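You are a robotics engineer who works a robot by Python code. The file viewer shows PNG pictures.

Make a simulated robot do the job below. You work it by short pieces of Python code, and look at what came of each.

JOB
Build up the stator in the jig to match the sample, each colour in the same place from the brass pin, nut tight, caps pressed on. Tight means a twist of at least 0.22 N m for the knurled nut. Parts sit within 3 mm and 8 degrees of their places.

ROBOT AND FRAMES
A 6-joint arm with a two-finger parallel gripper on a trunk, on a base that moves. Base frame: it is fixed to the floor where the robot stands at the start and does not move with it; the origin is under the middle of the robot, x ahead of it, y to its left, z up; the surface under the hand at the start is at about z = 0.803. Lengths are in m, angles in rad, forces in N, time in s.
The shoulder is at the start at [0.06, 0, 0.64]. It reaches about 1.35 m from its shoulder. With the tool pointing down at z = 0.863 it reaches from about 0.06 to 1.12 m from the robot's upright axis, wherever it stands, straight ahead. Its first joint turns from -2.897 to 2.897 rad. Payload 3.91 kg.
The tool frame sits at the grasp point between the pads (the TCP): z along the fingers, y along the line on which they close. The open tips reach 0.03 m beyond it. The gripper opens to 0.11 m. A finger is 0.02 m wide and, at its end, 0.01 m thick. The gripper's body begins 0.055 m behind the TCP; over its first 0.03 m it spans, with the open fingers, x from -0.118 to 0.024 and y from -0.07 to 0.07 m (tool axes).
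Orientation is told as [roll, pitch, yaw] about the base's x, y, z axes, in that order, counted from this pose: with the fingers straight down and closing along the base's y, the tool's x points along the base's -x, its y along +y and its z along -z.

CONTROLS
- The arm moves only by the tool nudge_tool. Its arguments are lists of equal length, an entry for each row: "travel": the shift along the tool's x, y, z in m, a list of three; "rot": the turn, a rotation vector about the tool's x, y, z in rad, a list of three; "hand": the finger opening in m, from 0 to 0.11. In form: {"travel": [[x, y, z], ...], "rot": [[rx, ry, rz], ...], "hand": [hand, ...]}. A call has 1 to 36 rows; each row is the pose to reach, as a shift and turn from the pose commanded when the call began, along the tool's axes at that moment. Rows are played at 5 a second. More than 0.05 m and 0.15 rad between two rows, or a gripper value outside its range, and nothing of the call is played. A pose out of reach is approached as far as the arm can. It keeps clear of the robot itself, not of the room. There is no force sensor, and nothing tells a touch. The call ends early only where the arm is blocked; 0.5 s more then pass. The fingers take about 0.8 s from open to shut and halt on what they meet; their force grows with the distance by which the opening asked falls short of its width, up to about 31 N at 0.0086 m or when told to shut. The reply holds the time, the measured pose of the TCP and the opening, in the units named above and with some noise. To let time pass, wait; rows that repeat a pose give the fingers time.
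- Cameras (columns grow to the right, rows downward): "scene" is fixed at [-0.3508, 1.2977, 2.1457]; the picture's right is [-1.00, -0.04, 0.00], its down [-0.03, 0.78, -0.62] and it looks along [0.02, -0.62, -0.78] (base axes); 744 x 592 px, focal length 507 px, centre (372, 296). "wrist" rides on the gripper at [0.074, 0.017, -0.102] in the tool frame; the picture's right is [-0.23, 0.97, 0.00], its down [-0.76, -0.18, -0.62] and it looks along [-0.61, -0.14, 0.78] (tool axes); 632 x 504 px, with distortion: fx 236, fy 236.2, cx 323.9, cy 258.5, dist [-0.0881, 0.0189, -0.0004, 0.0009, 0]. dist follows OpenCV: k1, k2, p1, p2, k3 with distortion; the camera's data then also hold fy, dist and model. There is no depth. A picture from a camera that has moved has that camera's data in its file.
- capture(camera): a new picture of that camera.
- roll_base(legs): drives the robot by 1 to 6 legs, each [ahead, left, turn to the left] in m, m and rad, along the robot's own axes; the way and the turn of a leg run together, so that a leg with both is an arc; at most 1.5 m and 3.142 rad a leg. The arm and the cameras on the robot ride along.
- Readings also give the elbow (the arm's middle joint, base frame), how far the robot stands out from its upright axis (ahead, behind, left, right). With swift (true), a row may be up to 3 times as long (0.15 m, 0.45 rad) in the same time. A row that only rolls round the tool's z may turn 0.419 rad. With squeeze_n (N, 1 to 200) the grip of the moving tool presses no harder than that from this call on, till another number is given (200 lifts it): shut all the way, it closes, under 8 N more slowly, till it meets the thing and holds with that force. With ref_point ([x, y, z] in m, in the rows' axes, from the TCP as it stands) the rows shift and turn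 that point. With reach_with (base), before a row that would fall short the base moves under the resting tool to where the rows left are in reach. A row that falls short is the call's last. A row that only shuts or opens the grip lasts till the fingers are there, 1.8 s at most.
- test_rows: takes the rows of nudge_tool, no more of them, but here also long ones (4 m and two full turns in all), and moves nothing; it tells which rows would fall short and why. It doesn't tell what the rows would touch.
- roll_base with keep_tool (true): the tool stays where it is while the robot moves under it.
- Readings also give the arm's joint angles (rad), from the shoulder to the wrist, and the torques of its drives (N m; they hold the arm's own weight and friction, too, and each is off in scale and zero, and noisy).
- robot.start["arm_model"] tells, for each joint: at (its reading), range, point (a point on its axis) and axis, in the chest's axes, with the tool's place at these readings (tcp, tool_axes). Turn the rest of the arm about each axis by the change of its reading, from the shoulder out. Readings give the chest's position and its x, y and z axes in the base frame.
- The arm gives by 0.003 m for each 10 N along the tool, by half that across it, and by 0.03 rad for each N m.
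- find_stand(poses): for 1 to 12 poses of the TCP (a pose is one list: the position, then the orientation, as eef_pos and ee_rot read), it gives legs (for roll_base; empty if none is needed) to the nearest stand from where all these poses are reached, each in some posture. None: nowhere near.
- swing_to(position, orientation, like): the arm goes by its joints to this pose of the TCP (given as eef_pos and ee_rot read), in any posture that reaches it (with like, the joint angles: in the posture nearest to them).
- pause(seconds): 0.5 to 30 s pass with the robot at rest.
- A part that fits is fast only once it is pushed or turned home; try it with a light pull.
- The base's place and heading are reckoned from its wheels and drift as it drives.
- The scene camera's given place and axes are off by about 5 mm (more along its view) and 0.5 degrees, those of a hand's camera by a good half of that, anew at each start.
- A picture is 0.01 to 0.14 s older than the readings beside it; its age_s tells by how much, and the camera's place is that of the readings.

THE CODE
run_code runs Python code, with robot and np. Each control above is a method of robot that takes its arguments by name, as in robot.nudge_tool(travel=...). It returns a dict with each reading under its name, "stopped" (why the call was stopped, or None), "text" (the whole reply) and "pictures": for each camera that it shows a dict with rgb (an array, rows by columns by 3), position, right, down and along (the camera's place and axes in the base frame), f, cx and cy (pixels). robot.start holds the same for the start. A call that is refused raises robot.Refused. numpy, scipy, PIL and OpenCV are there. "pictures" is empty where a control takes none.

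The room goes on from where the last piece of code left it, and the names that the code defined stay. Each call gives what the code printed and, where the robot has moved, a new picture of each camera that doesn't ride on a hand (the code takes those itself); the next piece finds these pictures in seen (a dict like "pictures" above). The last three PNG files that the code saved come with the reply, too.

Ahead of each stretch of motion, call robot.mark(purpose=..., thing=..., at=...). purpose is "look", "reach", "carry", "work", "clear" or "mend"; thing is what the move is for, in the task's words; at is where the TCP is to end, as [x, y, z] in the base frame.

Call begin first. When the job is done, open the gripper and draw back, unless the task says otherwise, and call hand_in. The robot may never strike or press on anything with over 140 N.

Request:
begin()

```text
The code runs in /workdir/runs/start0.
time: 0.0
eef_pos: [0.5582, -0.2024, 1.151]
ee_rot: [0.002, -0.002, -0.001]
opening: 0.1101
joint angles: [0.387, -0.079, 0.0, 1.508, 0.002, 1.71, -0.387]
joint torques: [2.32, -17.36, -2.34, -22.2, -0.12, -0.38, 0.19]
elbow: [0.0586, -0.0016, 1.2345]
robot x, y, heading: [0.0018, 0.0013, -0.003]
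stands out: [0.681, 0.305, 0.305, 0.305]
chest position: [0.0619, 0.0, 0.639]
chest axes: [[1.0, 0.0, -0.0025], [0.0, 1.0, 0.0006], [0.0025, -0.0006, 1.0]]
at 0 s; pictures: scene
```

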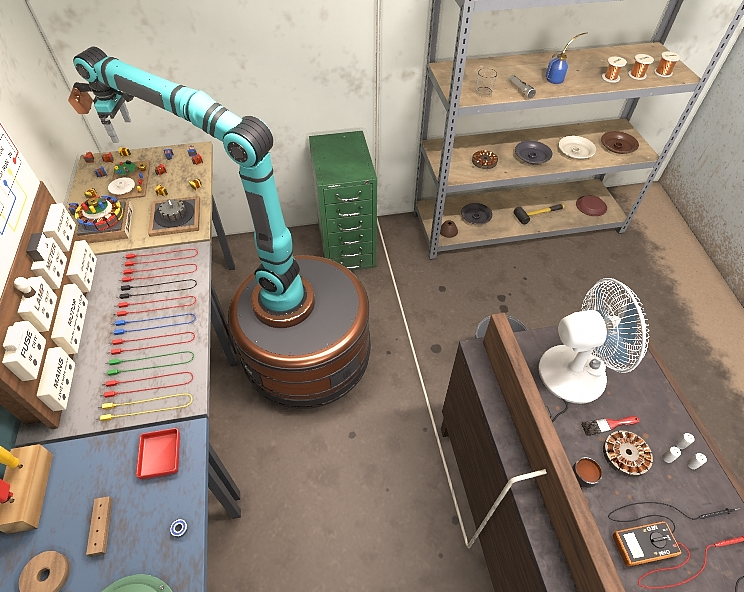

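```python
from PIL import Image
import cv2
print(robot.start.keys())
print(robot.start['arm_model'])
sc=robot.start['pictures']['scene']
print({k:v for k,v in sc.items() if k!='rgb'})
r=robot.capture(camera='wrist')
w=r['pictures']['wrist']
print({k:v for k,v in w.items() if k!='rgb'})
print(r['text'])
Image.fromarray(w['rgb']).resize((1264,1008),Image.LANCZOS).save('w0.png')
Image.fromarray(sc['rgb'][120:270,50:230]).resize((1260,1050),Image.LANCZOS).save('s0.png')
W0=w;S0=sc
```

```text
dict_keys(['stopped', 'text', 'time', 'eef_pos', 'ee_rot', 'opening', 'joint angles', 'joint torques', 'elbow', 'robot x, y, heading', 'stands out', 'chest position', 'chest axes', 'pictures', 'arm_model'])
{'at': [0.38781, -0.07889, 0.0, 1.50796, 0.00105, 1.71007, -0.38764], 'range': [[-2.86234, 2.86234], [-1.46608, 2.05949], [0.0, 0.0], [0.03491, 2.56563], [-2.86234, 2.86234], [-2.00713, 2.00713], [-3.00197, 3.00197]], 'point': [[-0.0012, 0.0003, -0.1493], [-0.0016, 0.0004, 0.0007], [-0.015, 0.0058, 0.1779], [-0.0036, 0.001, 0.5953], [0.1506, -0.0621, 0.6662], [0.4915, -0.2013, 0.7197], [0.4919, -0.2014, 0.6497]], 'axis': [[0.0025, -0.0006, -1.0], [0.3782, 0.9257, 0.0004], [0.0, 0.0, 0.0], [0.3782, 0.9257, 0.0004], [0.9161, -0.3743, 0.1437], [0.3781, 0.9258, 0.0014], [0.0051, -0.0005, -1.0]], 'slides': [False, False, False, False, False, False, False], 'tcp': [0.4926, -0.2014, 0.5147], 'tool_axes': [[-1.0, 0.0, -0.0051], [0.0, 1.0, -0.0005], [0.0051, -0.0005, -1.0]]}
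{'position': array([-0.3508,  1.2977,  2.1457]), 'right': array([-0.9994, -0.0354,  0.    ]), 'down': array([-0.0277,  0.7829, -0.6215]), 'along': array([ 0.022 , -0.6211, -0.7834]), 'f': 507.0, 'cx': 372.0, 'cy': 296.0, 'age_s': 0.119}
{'position': array([ 0.4844, -0.1854,  1.2516]), 'right': array([0.2266, 0.9739, 0.0011]), 'down': array([ 0.7617, -0.178 ,  0.6229]), 'along': array([ 0.6069, -0.1403, -0.7823]), 'f': 236.0, 'cx': 323.9, 'cy': 258.5, 'fy': 236.2, 'dist': array([-0.0881,  0.0189, -0.0004,  0.0009,  0.    ]), 'model': 'radial', 'age_s': 0.128}
taken
at 0 s; pictures: w0.png, s0.png
```

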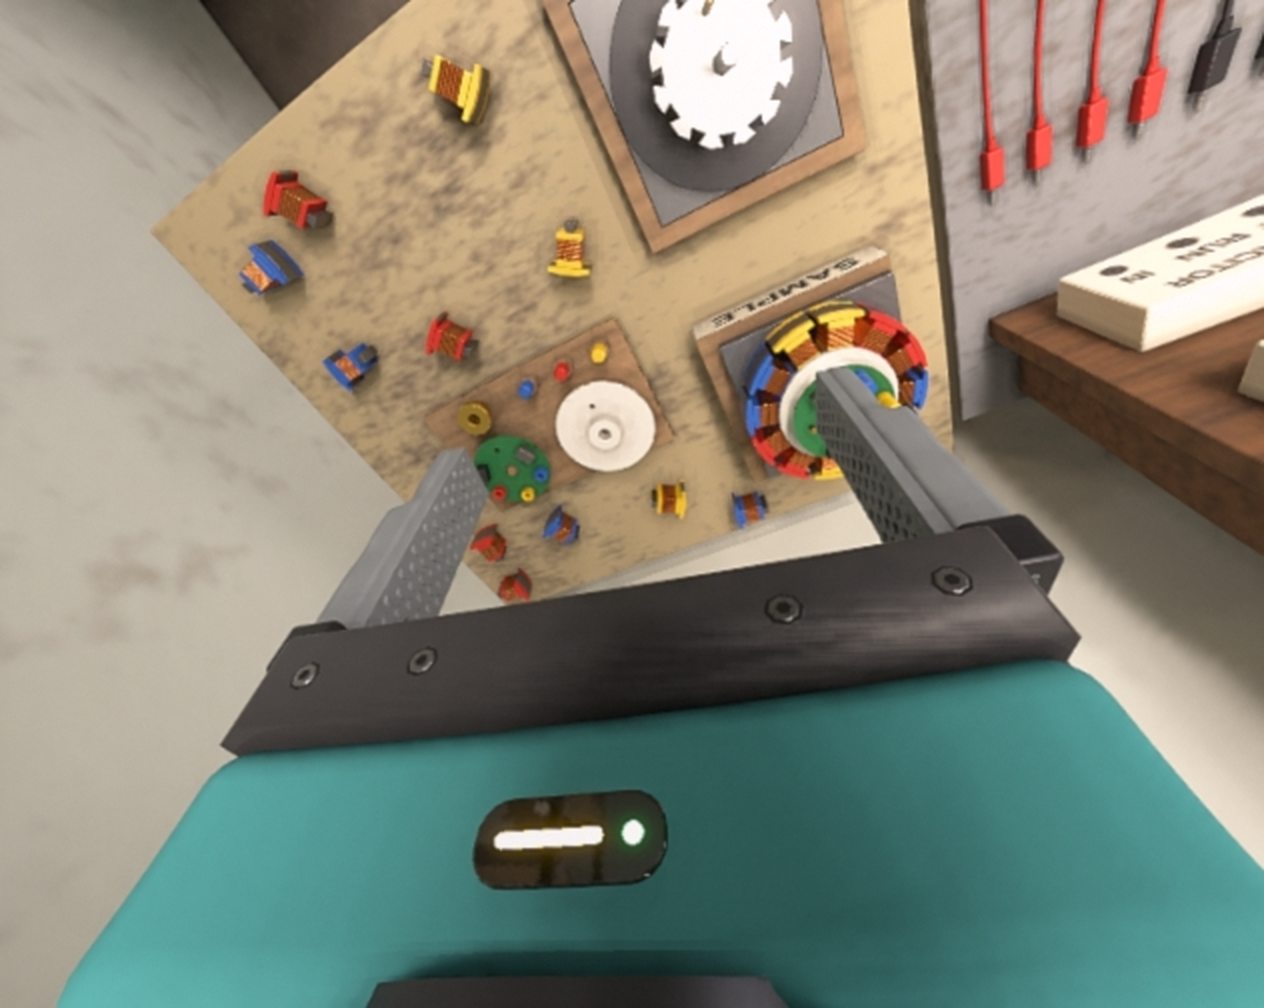

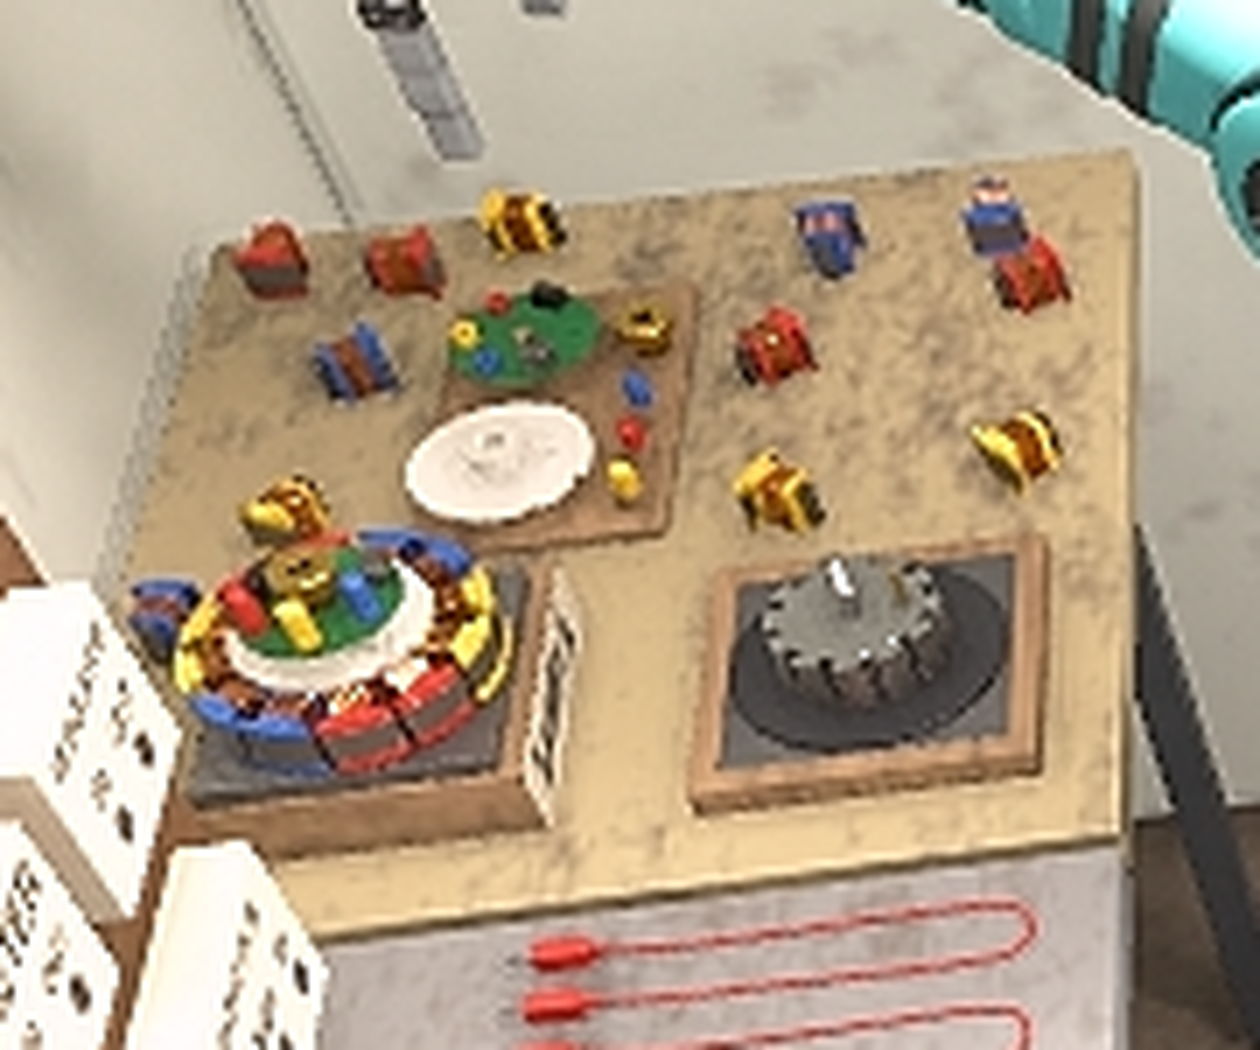

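```python
from scipy.spatial.transform import Rotation as Rot
def camR(c): return np.array([c['right'],c['down'],c['along']])
def proj(c,P):
    P=np.asarray(P,float); q=(P-c['position'])@camR(c).T
    x=q[...,0]/q[...,2]; y=q[...,1]/q[...,2]
    if 'dist' in c:
        k1,k2,p1,p2,k3=c['dist']; r2=x*x+y*y; s=1+k1*r2+k2*r2*r2+k3*r2**3
        x,y=x*s+2*p1*x*y+p2*(r2+2*x*x), y*s+p1*(r2+2*y*y)+2*p2*x*y
    return np.stack([c['f']*x+c['cx'],c.get('fy',c['f'])*y+c['cy']],-1)
def ray(c,uv):
    uv=np.asarray(uv,float)
    xd=(uv[...,0]-c['cx'])/c['f']; yd=(uv[...,1]-c['cy'])/c.get('fy',c['f'])
    x,y=xd.copy(),yd.copy()
    if 'dist' in c:
        k1,k2,p1,p2,k3=c['dist']
        for _ in range(30):
            r2=x*x+y*y; s=1+k1*r2+k2*r2*r2+k3*r2**3
            x,y=(xd-2*p1*x*y-p2*(r2+2*x*x))/s,(yd-p1*(r2+2*y*y)-2*p2*x*y)/s
    d=np.stack([x,y,np.ones_like(x)],-1)@camR(c)
    return d/np.linalg.norm(d,axis=-1,keepdims=True)
def onz(c,uv,z):
    d=ray(c,uv); t=(z-c['position'][2])/d[...,2]
    return c['position']+d*t[...,None]
def tri(obs):
    A=np.zeros((3,3));b=np.zeros(3)
    for c,uv in obs:
        d=ray(c,uv);M=np.eye(3)-np.outer(d,d);A+=M;b+=M@c['position']
    p=np.linalg.solve(A,b)
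    return p,[np.round(proj(c,p)-np.array(uv),1) for c,uv in obs]
def ortho(c,x0,x1,y0,y1,z,res=0.0005,grid=0.02,name=None):
    # picture: up = +x, left = +y
    xs=np.arange(x1,x0,-res); ys=np.arange(y1,y0,-res)
    X,Y=np.meshgrid(xs,ys,indexing='ij')
    uv=proj(c,np.stack([X,Y,np.full_like(X,z)],-1)).astype(np.float32)
    im=cv2.remap(c['rgb'],uv[...,0],uv[...,1],cv2.INTER_CUBIC)
    im=np.ascontiguousarray(im)
    if grid:
        ov=im.copy()
        for gx in np.arange(np.ceil(x0/grid)*grid,x1,grid):
            r=int(round((x1-gx)/res)); cv2.line(ov,(0,r),(im.shape[1],r),(0,255,255),1)
        for gy in np.arange(np.ceil(y0/grid)*grid,y1,grid):
            q=int(round((y1-gy)/res)); cv2.line(ov,(q,0),(q,im.shape[0]),(0,255,255),1)
        im=cv2.addWeighted(ov,0.3,im,0.7,0)
        for gx in np.arange(np.ceil(x0/grid)*grid,x1,grid):
            r=int(round((x1-gx)/res)); cv2.putText(im,'%.2f'%gx,(2,r-2),0,0.4,(255,0,255),1)
        for gy in np.arange(np.ceil(y0/grid)*grid,y1,grid):
            q=int(round((y1-gy)/res)); cv2.putText(im,'%.2f'%gy,(q-18,12),0,0.35,(255,0,255),1)
    if name: Image.fromarray(im).save(name)
    return im
def crop(c,u0,v0,u1,v1,k,name=None,ticks=10):
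    im=cv2.resize(c['rgb'][v0:v1,u0:u1],None,fx=k,fy=k,interpolation=cv2.INTER_CUBIC)
    if ticks:
        for u in range(int(np.ceil(u0/ticks))*ticks,u1,ticks):
            q=int((u-u0+0.5)*k); cv2.line(im,(q,0),(q,6),(255,0,255),1); cv2.putText(im,str(u),(q-12,18),0,0.35,(255,0,255),1)
        for v in range(int(np.ceil(v0/ticks))*ticks,v1,ticks):
            q=int((v-v0+0.5)*k); cv2.line(im,(0,q),(6,q),(255,0,255),1); cv2.putText(im,str(v),(8,q+4),0,0.35,(255,0,255),1)
    if name: Image.fromarray(im).save(name)
    return im
ortho(W0,0.30,0.92,-0.50,0.12,0.815,res=0.0005,name='o0.png')
crop(W0,340,110,490,270,7,'c0.png')
crop(W0,260,0,450,140,6,'c1.png')
```

```text
at 0 s; pictures: o0.png, c0.png, c1.png
```

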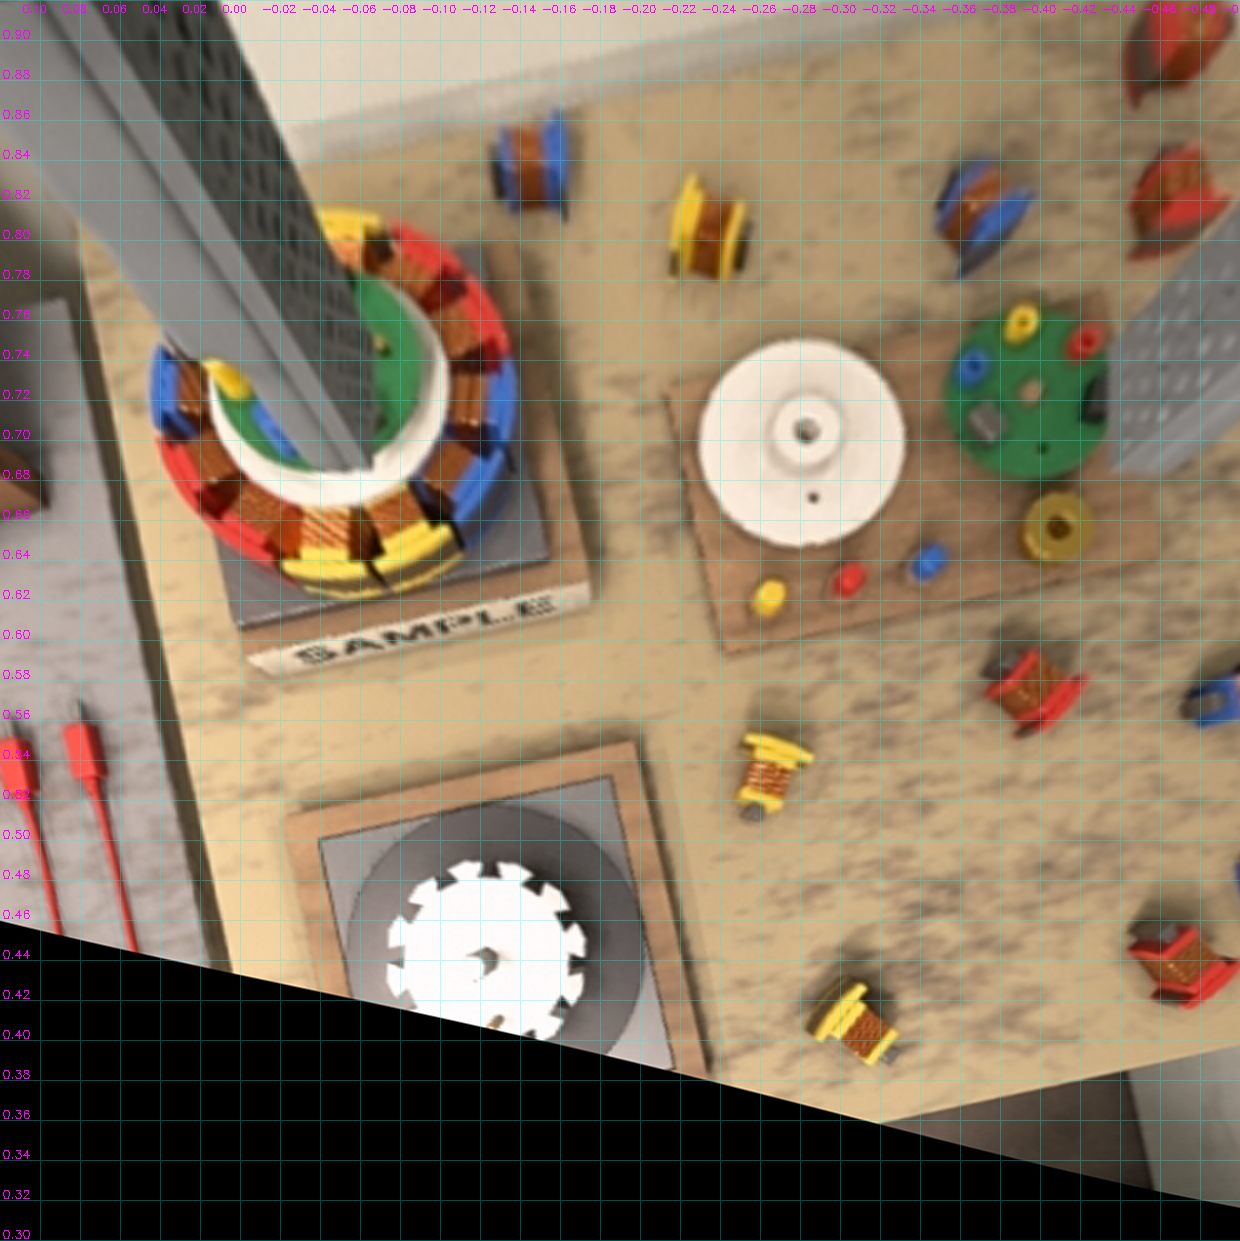

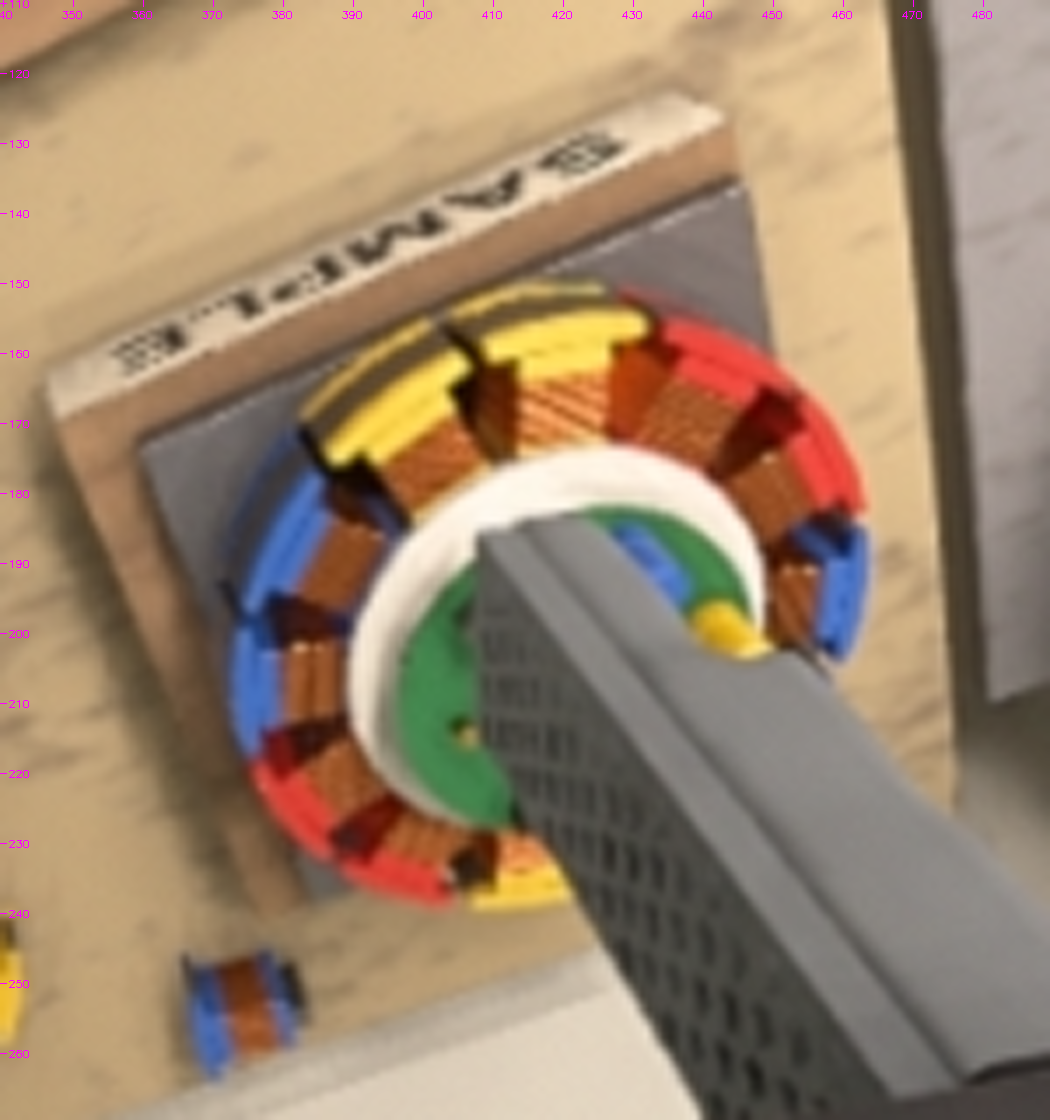

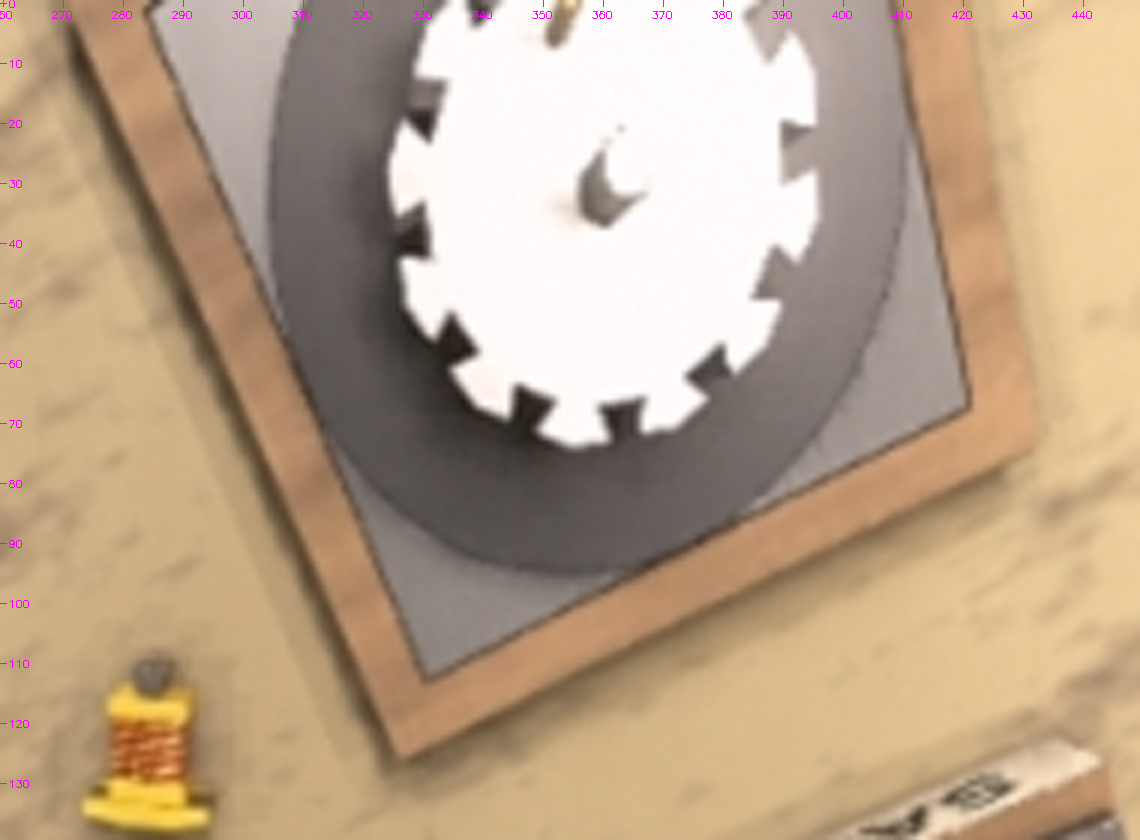

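```python
def s7(x,y): return (50+(x+0.5)/7-0.5,120+(y+0.5)/7-0.5)
def w2(x,y): return ((x+0.5)/2-0.5,(y+0.5)/2-0.5)
pts={
'table corner near right':(s7(1128,150),w2(152,233)),
'jig corner far right':(s7(718,568),w2(655,252)),
'jig corner far left':(s7(692,792),w2(863,150)),
'hub centre':(s7(850,612),w2(722,66)),
'disc':(s7(500,462),w2(605,425)),
'nut':(s7(645,325),w2(473,417)),
'ycap':(s7(622,478),w2(599,352)),
'samp ycap top':(s7(285,608),w2(895,404)),
'sample base corner':(s7(552,562),w2(696,337)),
'pcb':(s7(522,338),w2(512,469)),
}
for k,(a,b) in pts.items():
    p,e=tri([(S0,a),(W0,b)]); print(k,np.round(p,4),e)
for uv in [(600,590),(700,552),(850,497)]:
    print(onz(W0,w2(*uv),0.803))
ortho(S0,0.2,1.1,-0.65,0.35,0.803,res=0.0008,grid=0.05,name='o1.png')
crop(S0,0,30,260,330,4,'c0.png',ticks=20)
```

```text
table corner near right [ 0.4257 -0.5976  0.8231] [array([ 0.1, -0.3]), array([1.4, 0.2])]
jig corner far right [ 0.5531 -0.1915  0.8288] [array([ 1.7, -0.3]), array([2.4, 3.3])]
jig corner far left [ 0.5179 -0.0234  0.8208] [array([ 1.8, -0.2]), array([1.8, 3.9])]
hub centre [ 0.4511 -0.1257  0.8594] [array([ 1.6, -0.5]), array([3. , 4.5])]
disc [ 0.6996 -0.2744  0.8284] [array([2.9, 0.3]), array([2.6, 4.6])]
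nut [ 0.6536 -0.3943  0.8372] [array([ 2.2, -0.3]), array([3.3, 3.3])]
ycap [ 0.6227 -0.257   0.8357] [array([ 2.4, -0.1]), array([3. , 4.2])]
samp ycap top [ 0.685  -0.0332  0.9288] [array([3.8, 1.2]), array([2.5, 7.6])]
sample base corner [ 0.6274 -0.1706  0.8471] [array([3. , 0.1]), array([3.1, 5.5])]
pcb [ 0.7254 -0.3861  0.8293] [array([2.7, 0.3]), array([2.6, 3.9])]
[ 0.94243309 -0.36035405  0.803     ]
[ 0.90306237 -0.21372505  0.803     ]
[ 0.85675443 -0.02464586  0.803     ]
at 0 s; pictures: o1.png, c0.png
```

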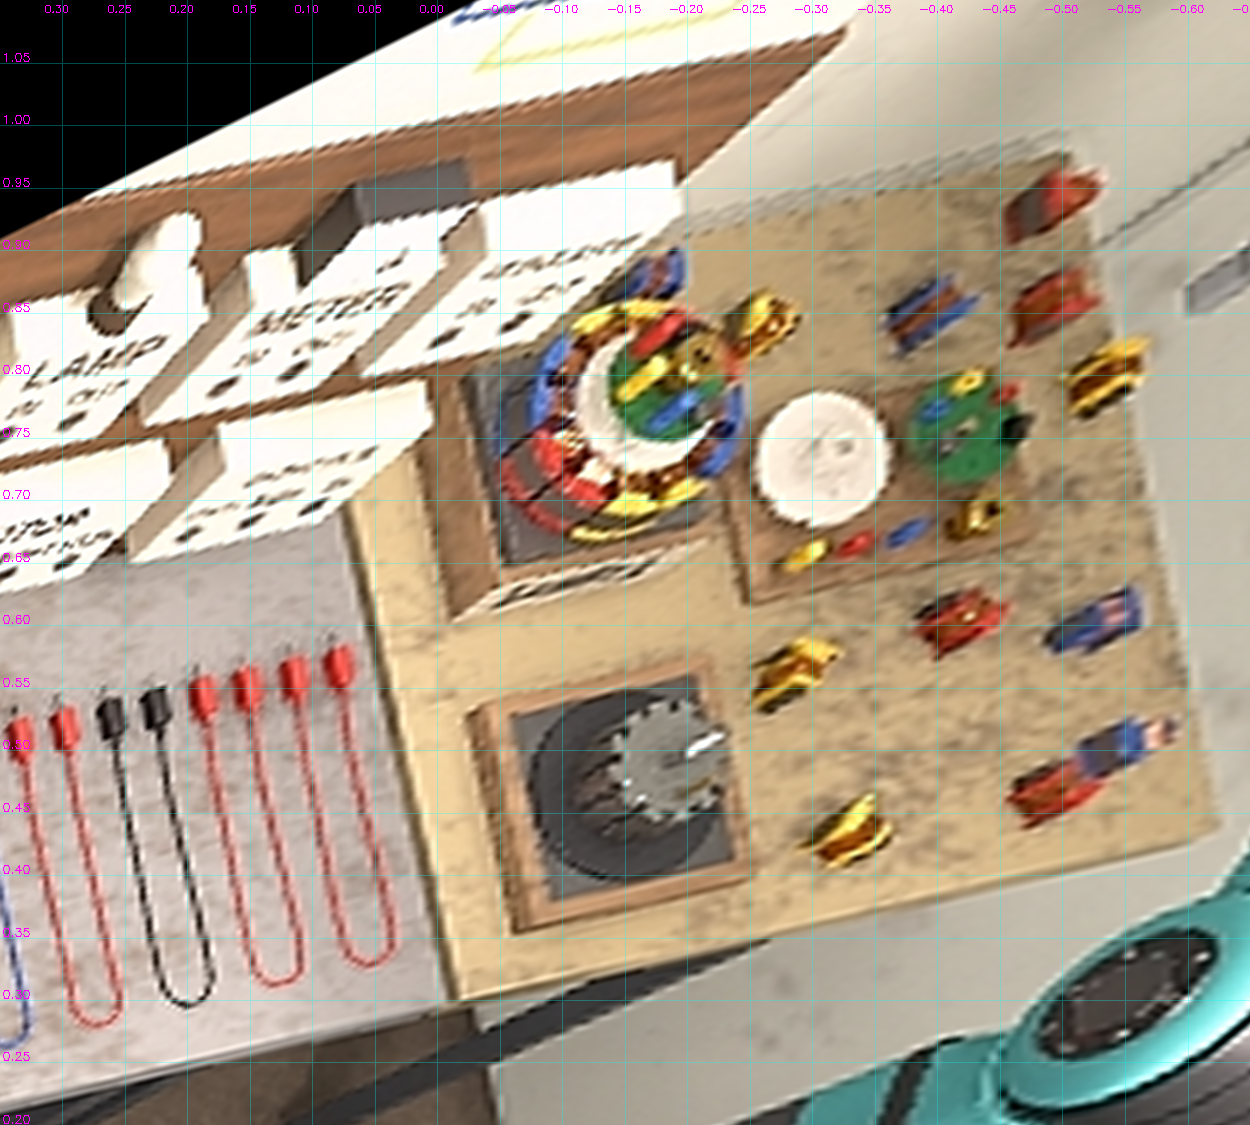

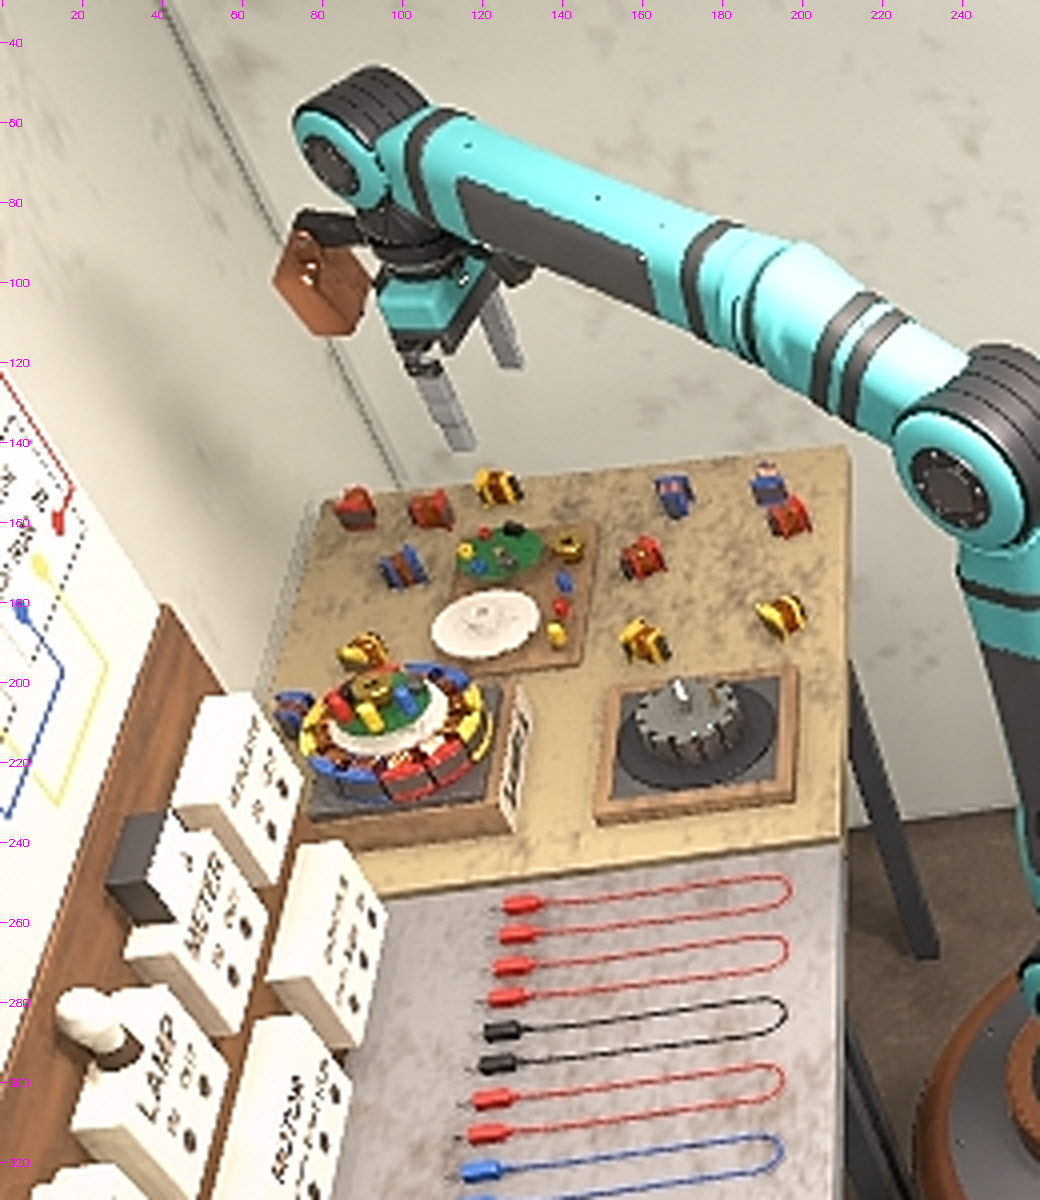

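```python
cs=[robot.capture(camera='wrist') for i in range(8)]
print(cs[0].keys())
for r in cs:
    w=r['pictures']['wrist']; print(w['position'],w['along'],w['right'],r.get('eef_pos'))
ims=np.array([r['pictures']['wrist']['rgb'] for r in cs]).astype(float)
print('pixel noise',ims.std(0).mean())
print(robot.start['eef_pos'],robot.start['ee_rot'])
print([m for m in dir(robot) if not m.startswith('_')])
```

```text
dict_keys(['stopped', 'text', 'taken', 'pictures'])
[ 0.4844 -0.1854  1.2516] [ 0.6069 -0.1403 -0.7823] [0.2266 0.9739 0.0011] None
[ 0.4844 -0.1854  1.2516] [ 0.6069 -0.1403 -0.7823] [0.2266 0.9739 0.0011] None
[ 0.4844 -0.1854  1.2516] [ 0.6069 -0.1403 -0.7823] [0.2266 0.9739 0.0011] None
[ 0.4844 -0.1854  1.2516] [ 0.6069 -0.1403 -0.7823] [0.2266 0.9739 0.0011] None
[ 0.4844 -0.1854  1.2516] [ 0.6069 -0.1403 -0.7823] [0.2266 0.9739 0.0011] None
[ 0.4844 -0.1854  1.2516] [ 0.6069 -0.1403 -0.7823] [0.2266 0.9739 0.0011] None
[ 0.4844 -0.1854  1.2516] [ 0.6069 -0.1403 -0.7823] [0.2266 0.9739 0.0011] None
[ 0.4844 -0.1854  1.2516] [ 0.6069 -0.1403 -0.7823] [0.2266 0.9739 0.0011] None
pixel noise 5.919085824383522
[0.5582, -0.2024, 1.151] [0.002, -0.002, -0.001]
['Refused', 'start']
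at 0 s; pictures: none, as the robot has not moved
```

```python
import pickle
R0=np.diag([-1.,1.,-1.])
def Rz(a): return Rot.from_euler('z',a).as_matrix()
def Rof(yaw,tx=0,ty=0):
    # tilt about the tool's own x, y after yaw
    return Rz(yaw)@R0@Rot.from_rotvec([tx,ty,0]).as_matrix()
def Rread(e): return Rot.from_euler('xyz',e).as_matrix()@R0
class St: pass
st=St(); st.p=np.array([0.5582,-0.2024,1.1505]); st.o=np.array([0.,0.,0.]); st.h=0.11; st.log=[]
PICS={'W0':dict(W0,rgb=ims.mean(0).round().astype(np.uint8))}
def plan(wps,p=None,o=None,h=None):
    # wps: dicts with p, o (yaw,tx,ty) or yaw, h, v (m per row), w (rad per row), n (min rows)
    p=st.p.copy() if p is None else p; o=st.o.copy() if o is None else o; h=st.h if h is None else h
    rows=[]
    for w in wps:
        p1=np.array(w.get('p',p),float); o1=np.array(w['o'],float) if 'o' in w else o.copy()
        if 'yaw' in w: o1[0]=w['yaw']
        h1=w.get('h',h)
        n=max(w.get('n',1),int(np.ceil(np.linalg.norm(p1-p)/w.get('v',0.04)-1e-9)),int(np.ceil(np.linalg.norm(o1-o)/w.get('w',0.14)-1e-9)))
        for i in range(1,n+1):
            t=i/n; rows.append((p+(p1-p)*t,o+(o1-o)*t,h1 if w.get('hnow') else h+(h1-h)*t))
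        p,o,h=p1,o1,h1
    return rows
def torows(rows):
    Rc=Rof(*st.o)
    return dict(travel=[(Rc.T@(p-st.p)).tolist() for p,o,h in rows],rot=[Rot.from_matrix(Rc.T@Rof(*o)).as_rotvec().tolist() for p,o,h in rows],hand=[float(np.clip(h,0,0.11)) for p,o,h in rows])
def play(rows,quiet=False,**kw):
    while rows:
        k=0
        while k<min(36,len(rows)) and abs(rows[k][1][0]-st.o[0])<3.1: k+=1
        part,rows=rows[:k],rows[k:]
        r=robot.nudge_tool(**torows(part),**kw)
        st.p,st.o,st.h=part[-1][0].copy(),part[-1][1].copy(),part[-1][2]
        st.r=r
        er=Rot.from_matrix(Rread(r['ee_rot'])@Rof(*st.o).T).as_rotvec()
        st.log.append((st.p.copy(),st.o.copy(),st.h,{k:v for k,v in r.items() if k!='pictures'}))
        if not quiet: print('t',r['time'],'cmd',np.round(st.p,4),np.round(st.o,3),'err mm',np.round((np.array(r['eef_pos'])-st.p)*1e3,1),'rot',np.round(er,3),'open',r['opening'],'q7',r['joint angles'][6],'stopped',r['stopped'])
        if r['stopped']: print(r['text']); return r
    return r
def go(*wps,**kw): return play(plan(wps),**kw)
def snap(name,n=8):
    cs=[robot.capture(camera='wrist')['pictures']['wrist'] for i in range(n)]
    c=dict(cs[-1]); c['rgbf']=np.mean([x['rgb'] for x in cs],0).astype(np.float32); c['rgb']=c['rgbf'].round().astype(np.uint8)
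    c['cmd']=(st.p.copy(),st.o.copy(),st.h); c['read']={k:v for k,v in st.r.items() if k!='pictures'}
    PICS[name]=c; return c
def show(c,name='w.png',k=2): Image.fromarray(c['rgb']).resize((632*k,504*k),Image.BICUBIC).save(name)
robot.mark(purpose='look',thing='sample stator',at=[0.70,-0.085,1.01])
r=go(dict(p=[0.70,-0.085,1.01],yaw=-0.21))
print(r['text']); print(r['pictures'].keys())
c=snap('samp'); show(c)
print({k:v for k,v in c.items() if k in('position','right','down','along')})
```

```text
t 2.5 cmd [ 0.7   -0.085  1.01 ] [-0.21  0.    0.  ] err mm [ 0.9  2.1 -1.1] rot [ 0.005 -0.    -0.001] open 0.1101 q7 0.082 stopped None
time: 2.5
eef_pos: [0.7009, -0.0829, 1.0089]
ee_rot: [0.005, 0.001, -0.211]
opening: 0.1101
joint angles: [0.129, 0.079, 0.0, 1.597, 0.003, 1.464, 0.082]
joint torques: [1.99, -26.93, -2.17, -22.7, -0.24, -0.33, 0.16]
elbow: [0.1524, -0.0134, 1.2255]
joints allow a turn about the tool's z of: [2.793, -2.967]
robot x, y, heading: [0.0018, 0.0013, -0.003]
stands out: [0.826, 0.305, 0.305, 0.305]
chest position: [0.0617, 0.0, 0.6393]
chest axes: [[1.0, 0.0001, -0.0034], [-0.0001, 1.0, 0.0003], [0.0034, -0.0003, 1.0]]
dict_keys([])
{'position': array([ 0.63  , -0.05  ,  1.1119]), 'right': array([0.4274, 0.904 , 0.0029]), 'down': array([ 0.7079, -0.3366,  0.621 ]), 'along': array([ 0.5624, -0.2634, -0.7838])}
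at 3 s; pictures: scene, w.png
```

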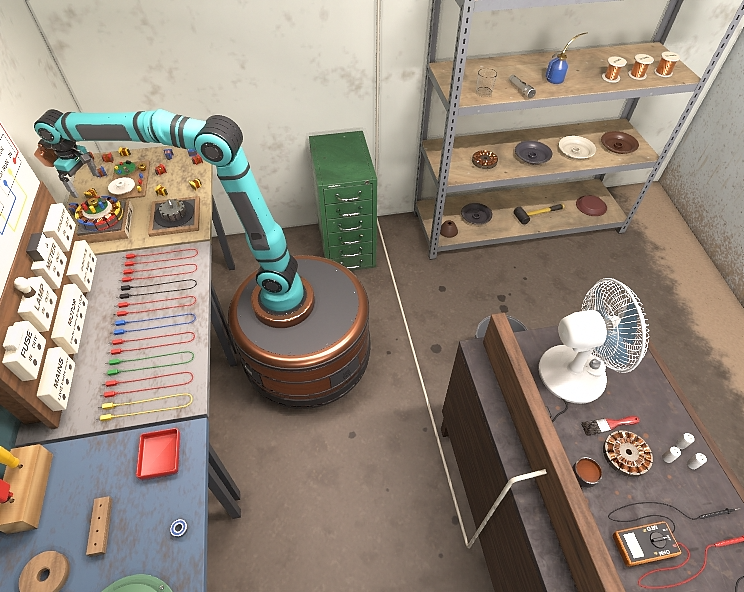

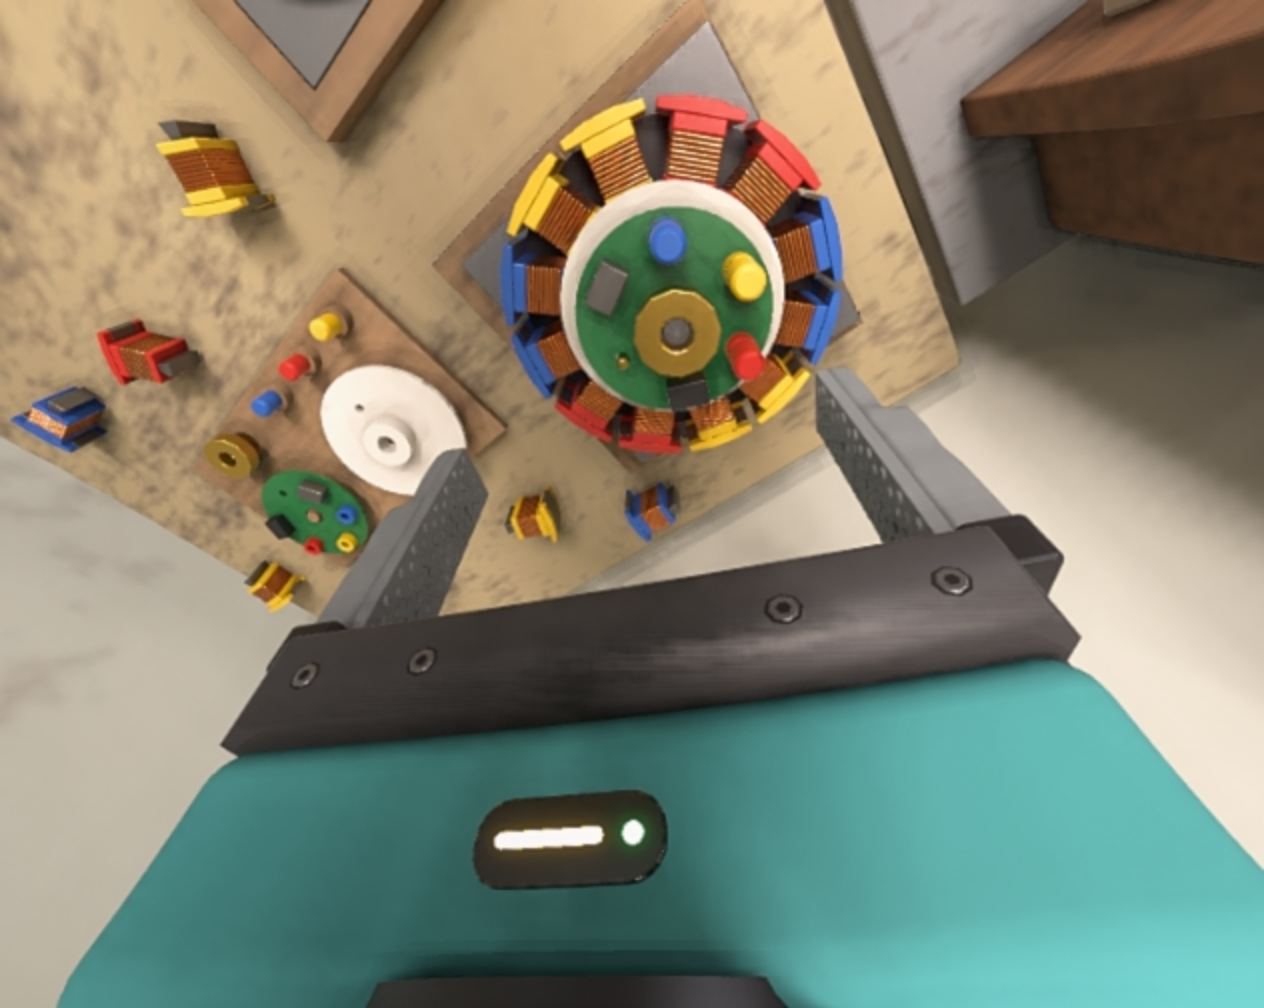

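```python
c=snap('samp',24)
crop(c,240,35,435,240,6,'c0.png')
crop(c,0,45,200,240,6,'c1.png')
crop(c,90,160,350,315,5,'c2.png')
```

```text
at 3 s; pictures: c0.png, c1.png, c2.png
```

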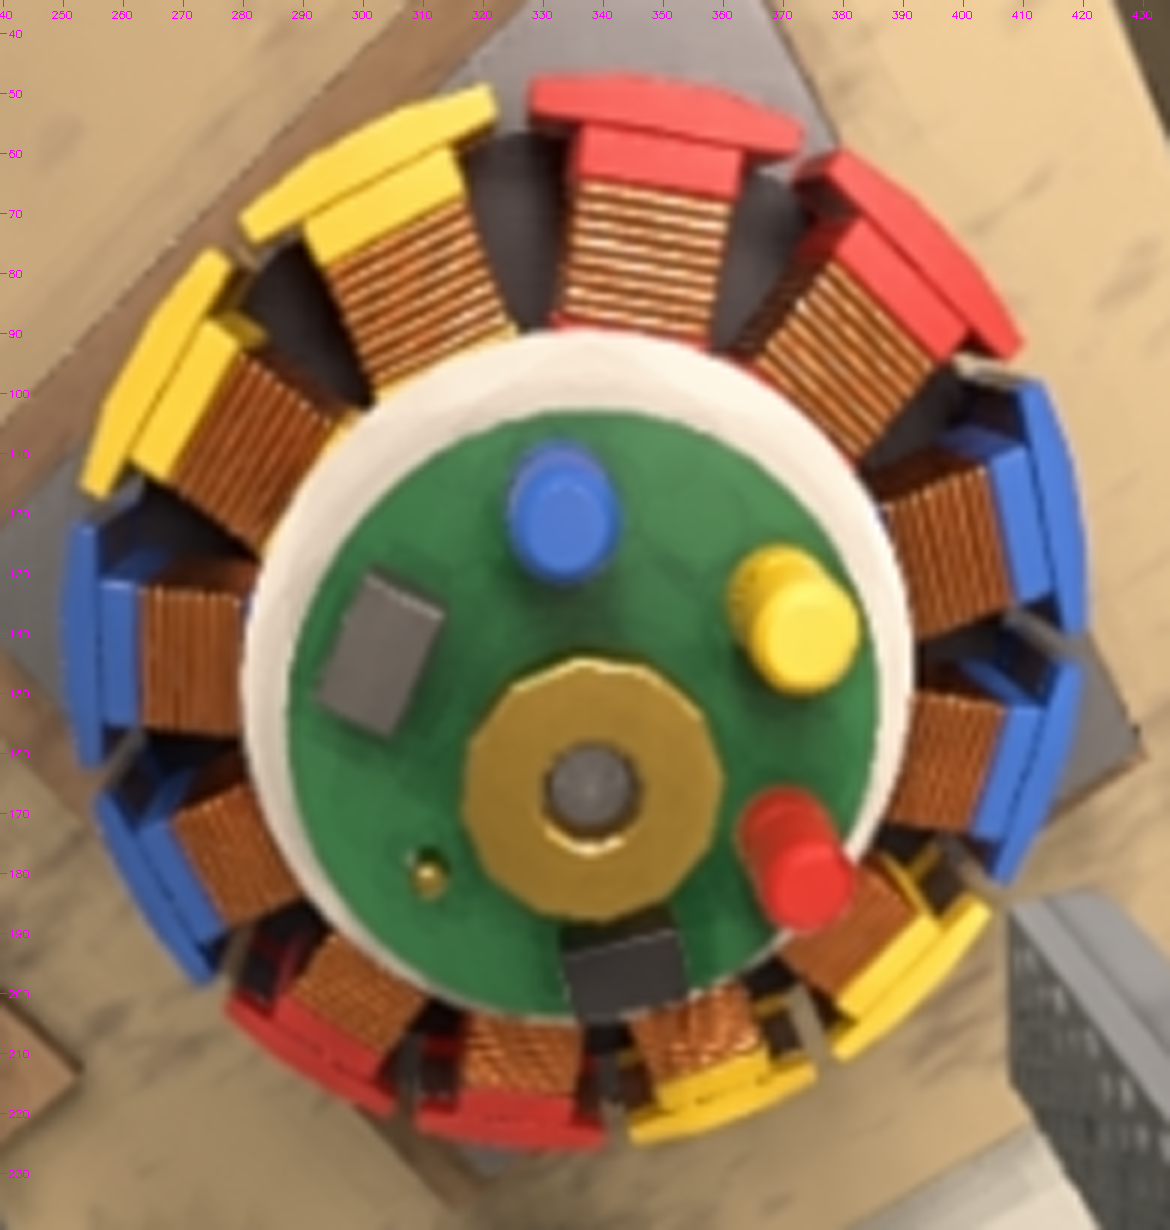

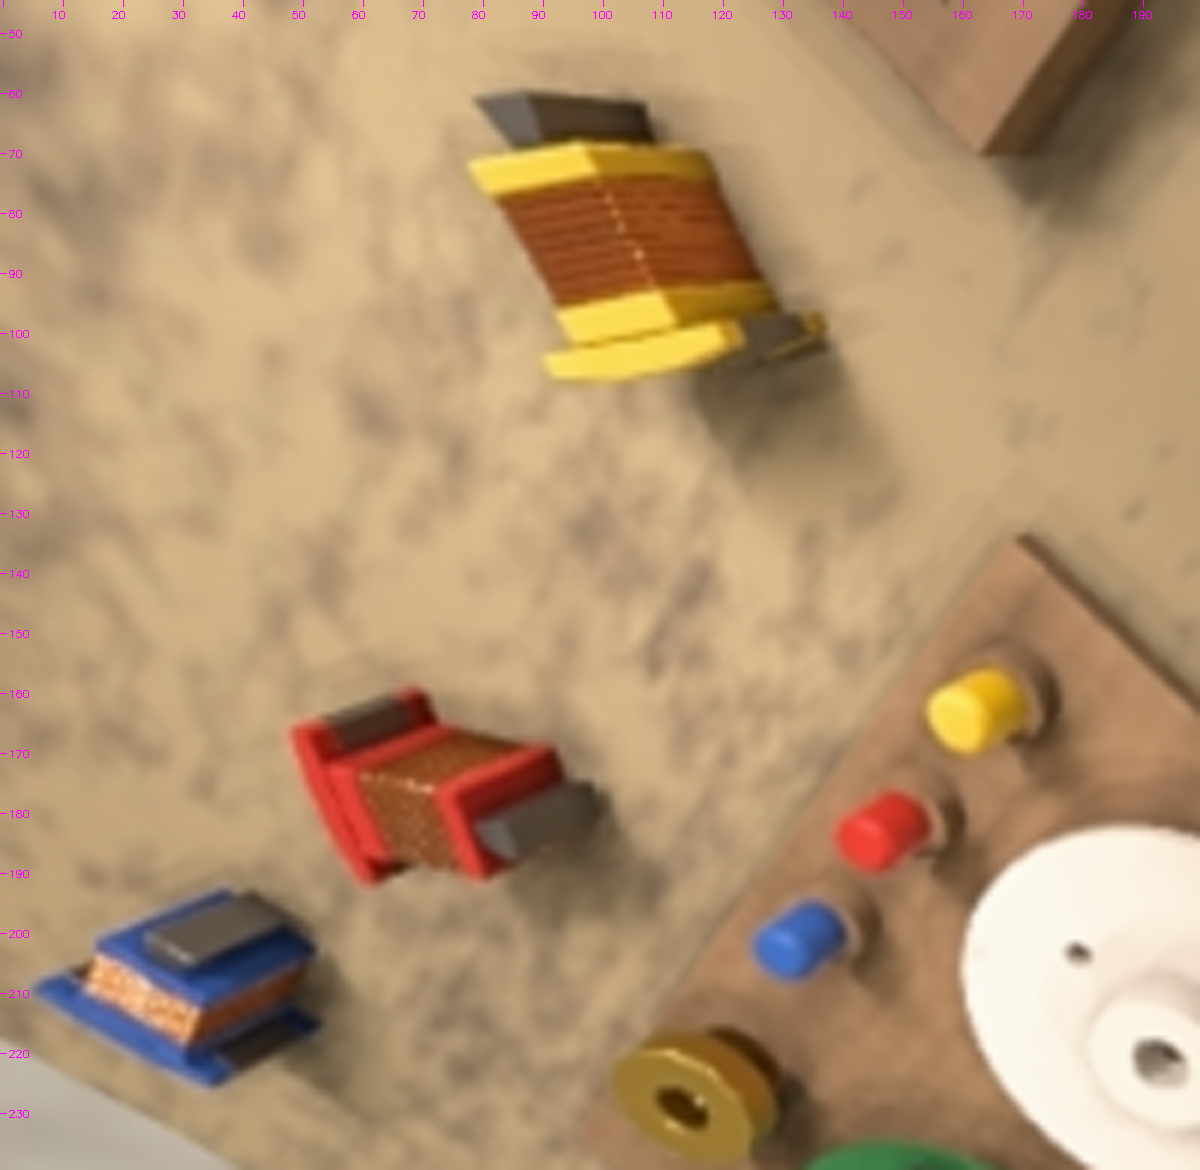

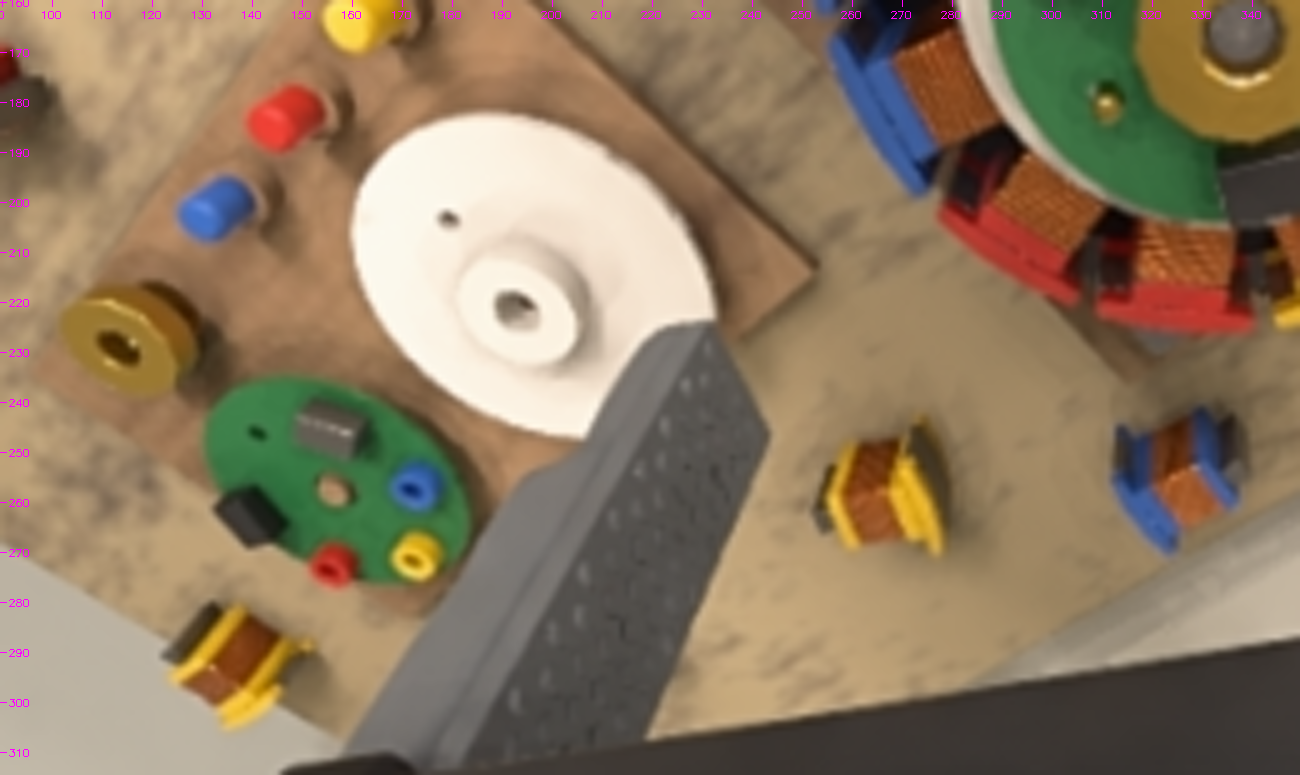

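```python
A=PICS['W0'];B=PICS['samp']
crop(A,340,110,490,270,7,'c0.png')
crop(A,200,140,350,270,8,'c1.png')
ortho(B,0.59,0.80,-0.165,0.045,0.878,res=0.0002,grid=0.01,name='o0.png')
def c6(x,y,u0,v0,k): return (u0+(x+0.5)/k-0.5,v0+(y+0.5)/k-0.5)
P={'pin':((406.5,214.3),(311,180.6)),
'jig corner':((326,125.7),c6(985,153,0,45,6)),
'jig plate corner':((330.6,112.7),(157.5,44)),
'disc pinhole':(w2(592,406),(179.2,202.8)),
'disc hole':(w2(605,434),(192.7,221.3)),
'nut hole':(w2(474,418),(113.2,228.6)),
'tray corner':(w2(612,317),(169.7,133.5)),
'tray corner2':(w2(677,436),(252.7,212.4)),
}
for k,(a,b) in P.items():
    p,e=tri([(A,a),(B,b)]); print(k,np.round(p,4),e)
```

```text
pin [ 0.6944 -0.0927  0.9028] [array([ 0.1, -0.3]), array([-0.1,  0.5])]
jig corner [ 0.5479 -0.1953  0.8138] [array([ 0.5, -0.9]), array([-0. ,  1.9])]
jig plate corner [ 0.5304 -0.1837  0.8162] [array([ 0.6, -0.9]), array([0., 2.])]
disc pinhole [ 0.6667 -0.2837  0.8237] [array([ 0.1, -0.6]), array([0.1, 0.8])]
disc hole [ 0.6939 -0.2776  0.8352] [array([ 0.1, -0.4]), array([0.1, 0.5])]
nut hole [ 0.6487 -0.3999  0.8312] [array([ 0. , -0.2]), array([0.1, 0.3])]
tray corner [ 0.5949 -0.2444  0.8001] [array([ 0.4, -0.9]), array([0. , 1.5])]
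tray corner2 [ 0.7293 -0.2104  0.8049] [array([ 0.1, -0.2]), array([0. , 0.3])]
at 3 s; pictures: c0.png, c1.png, o0.png
```

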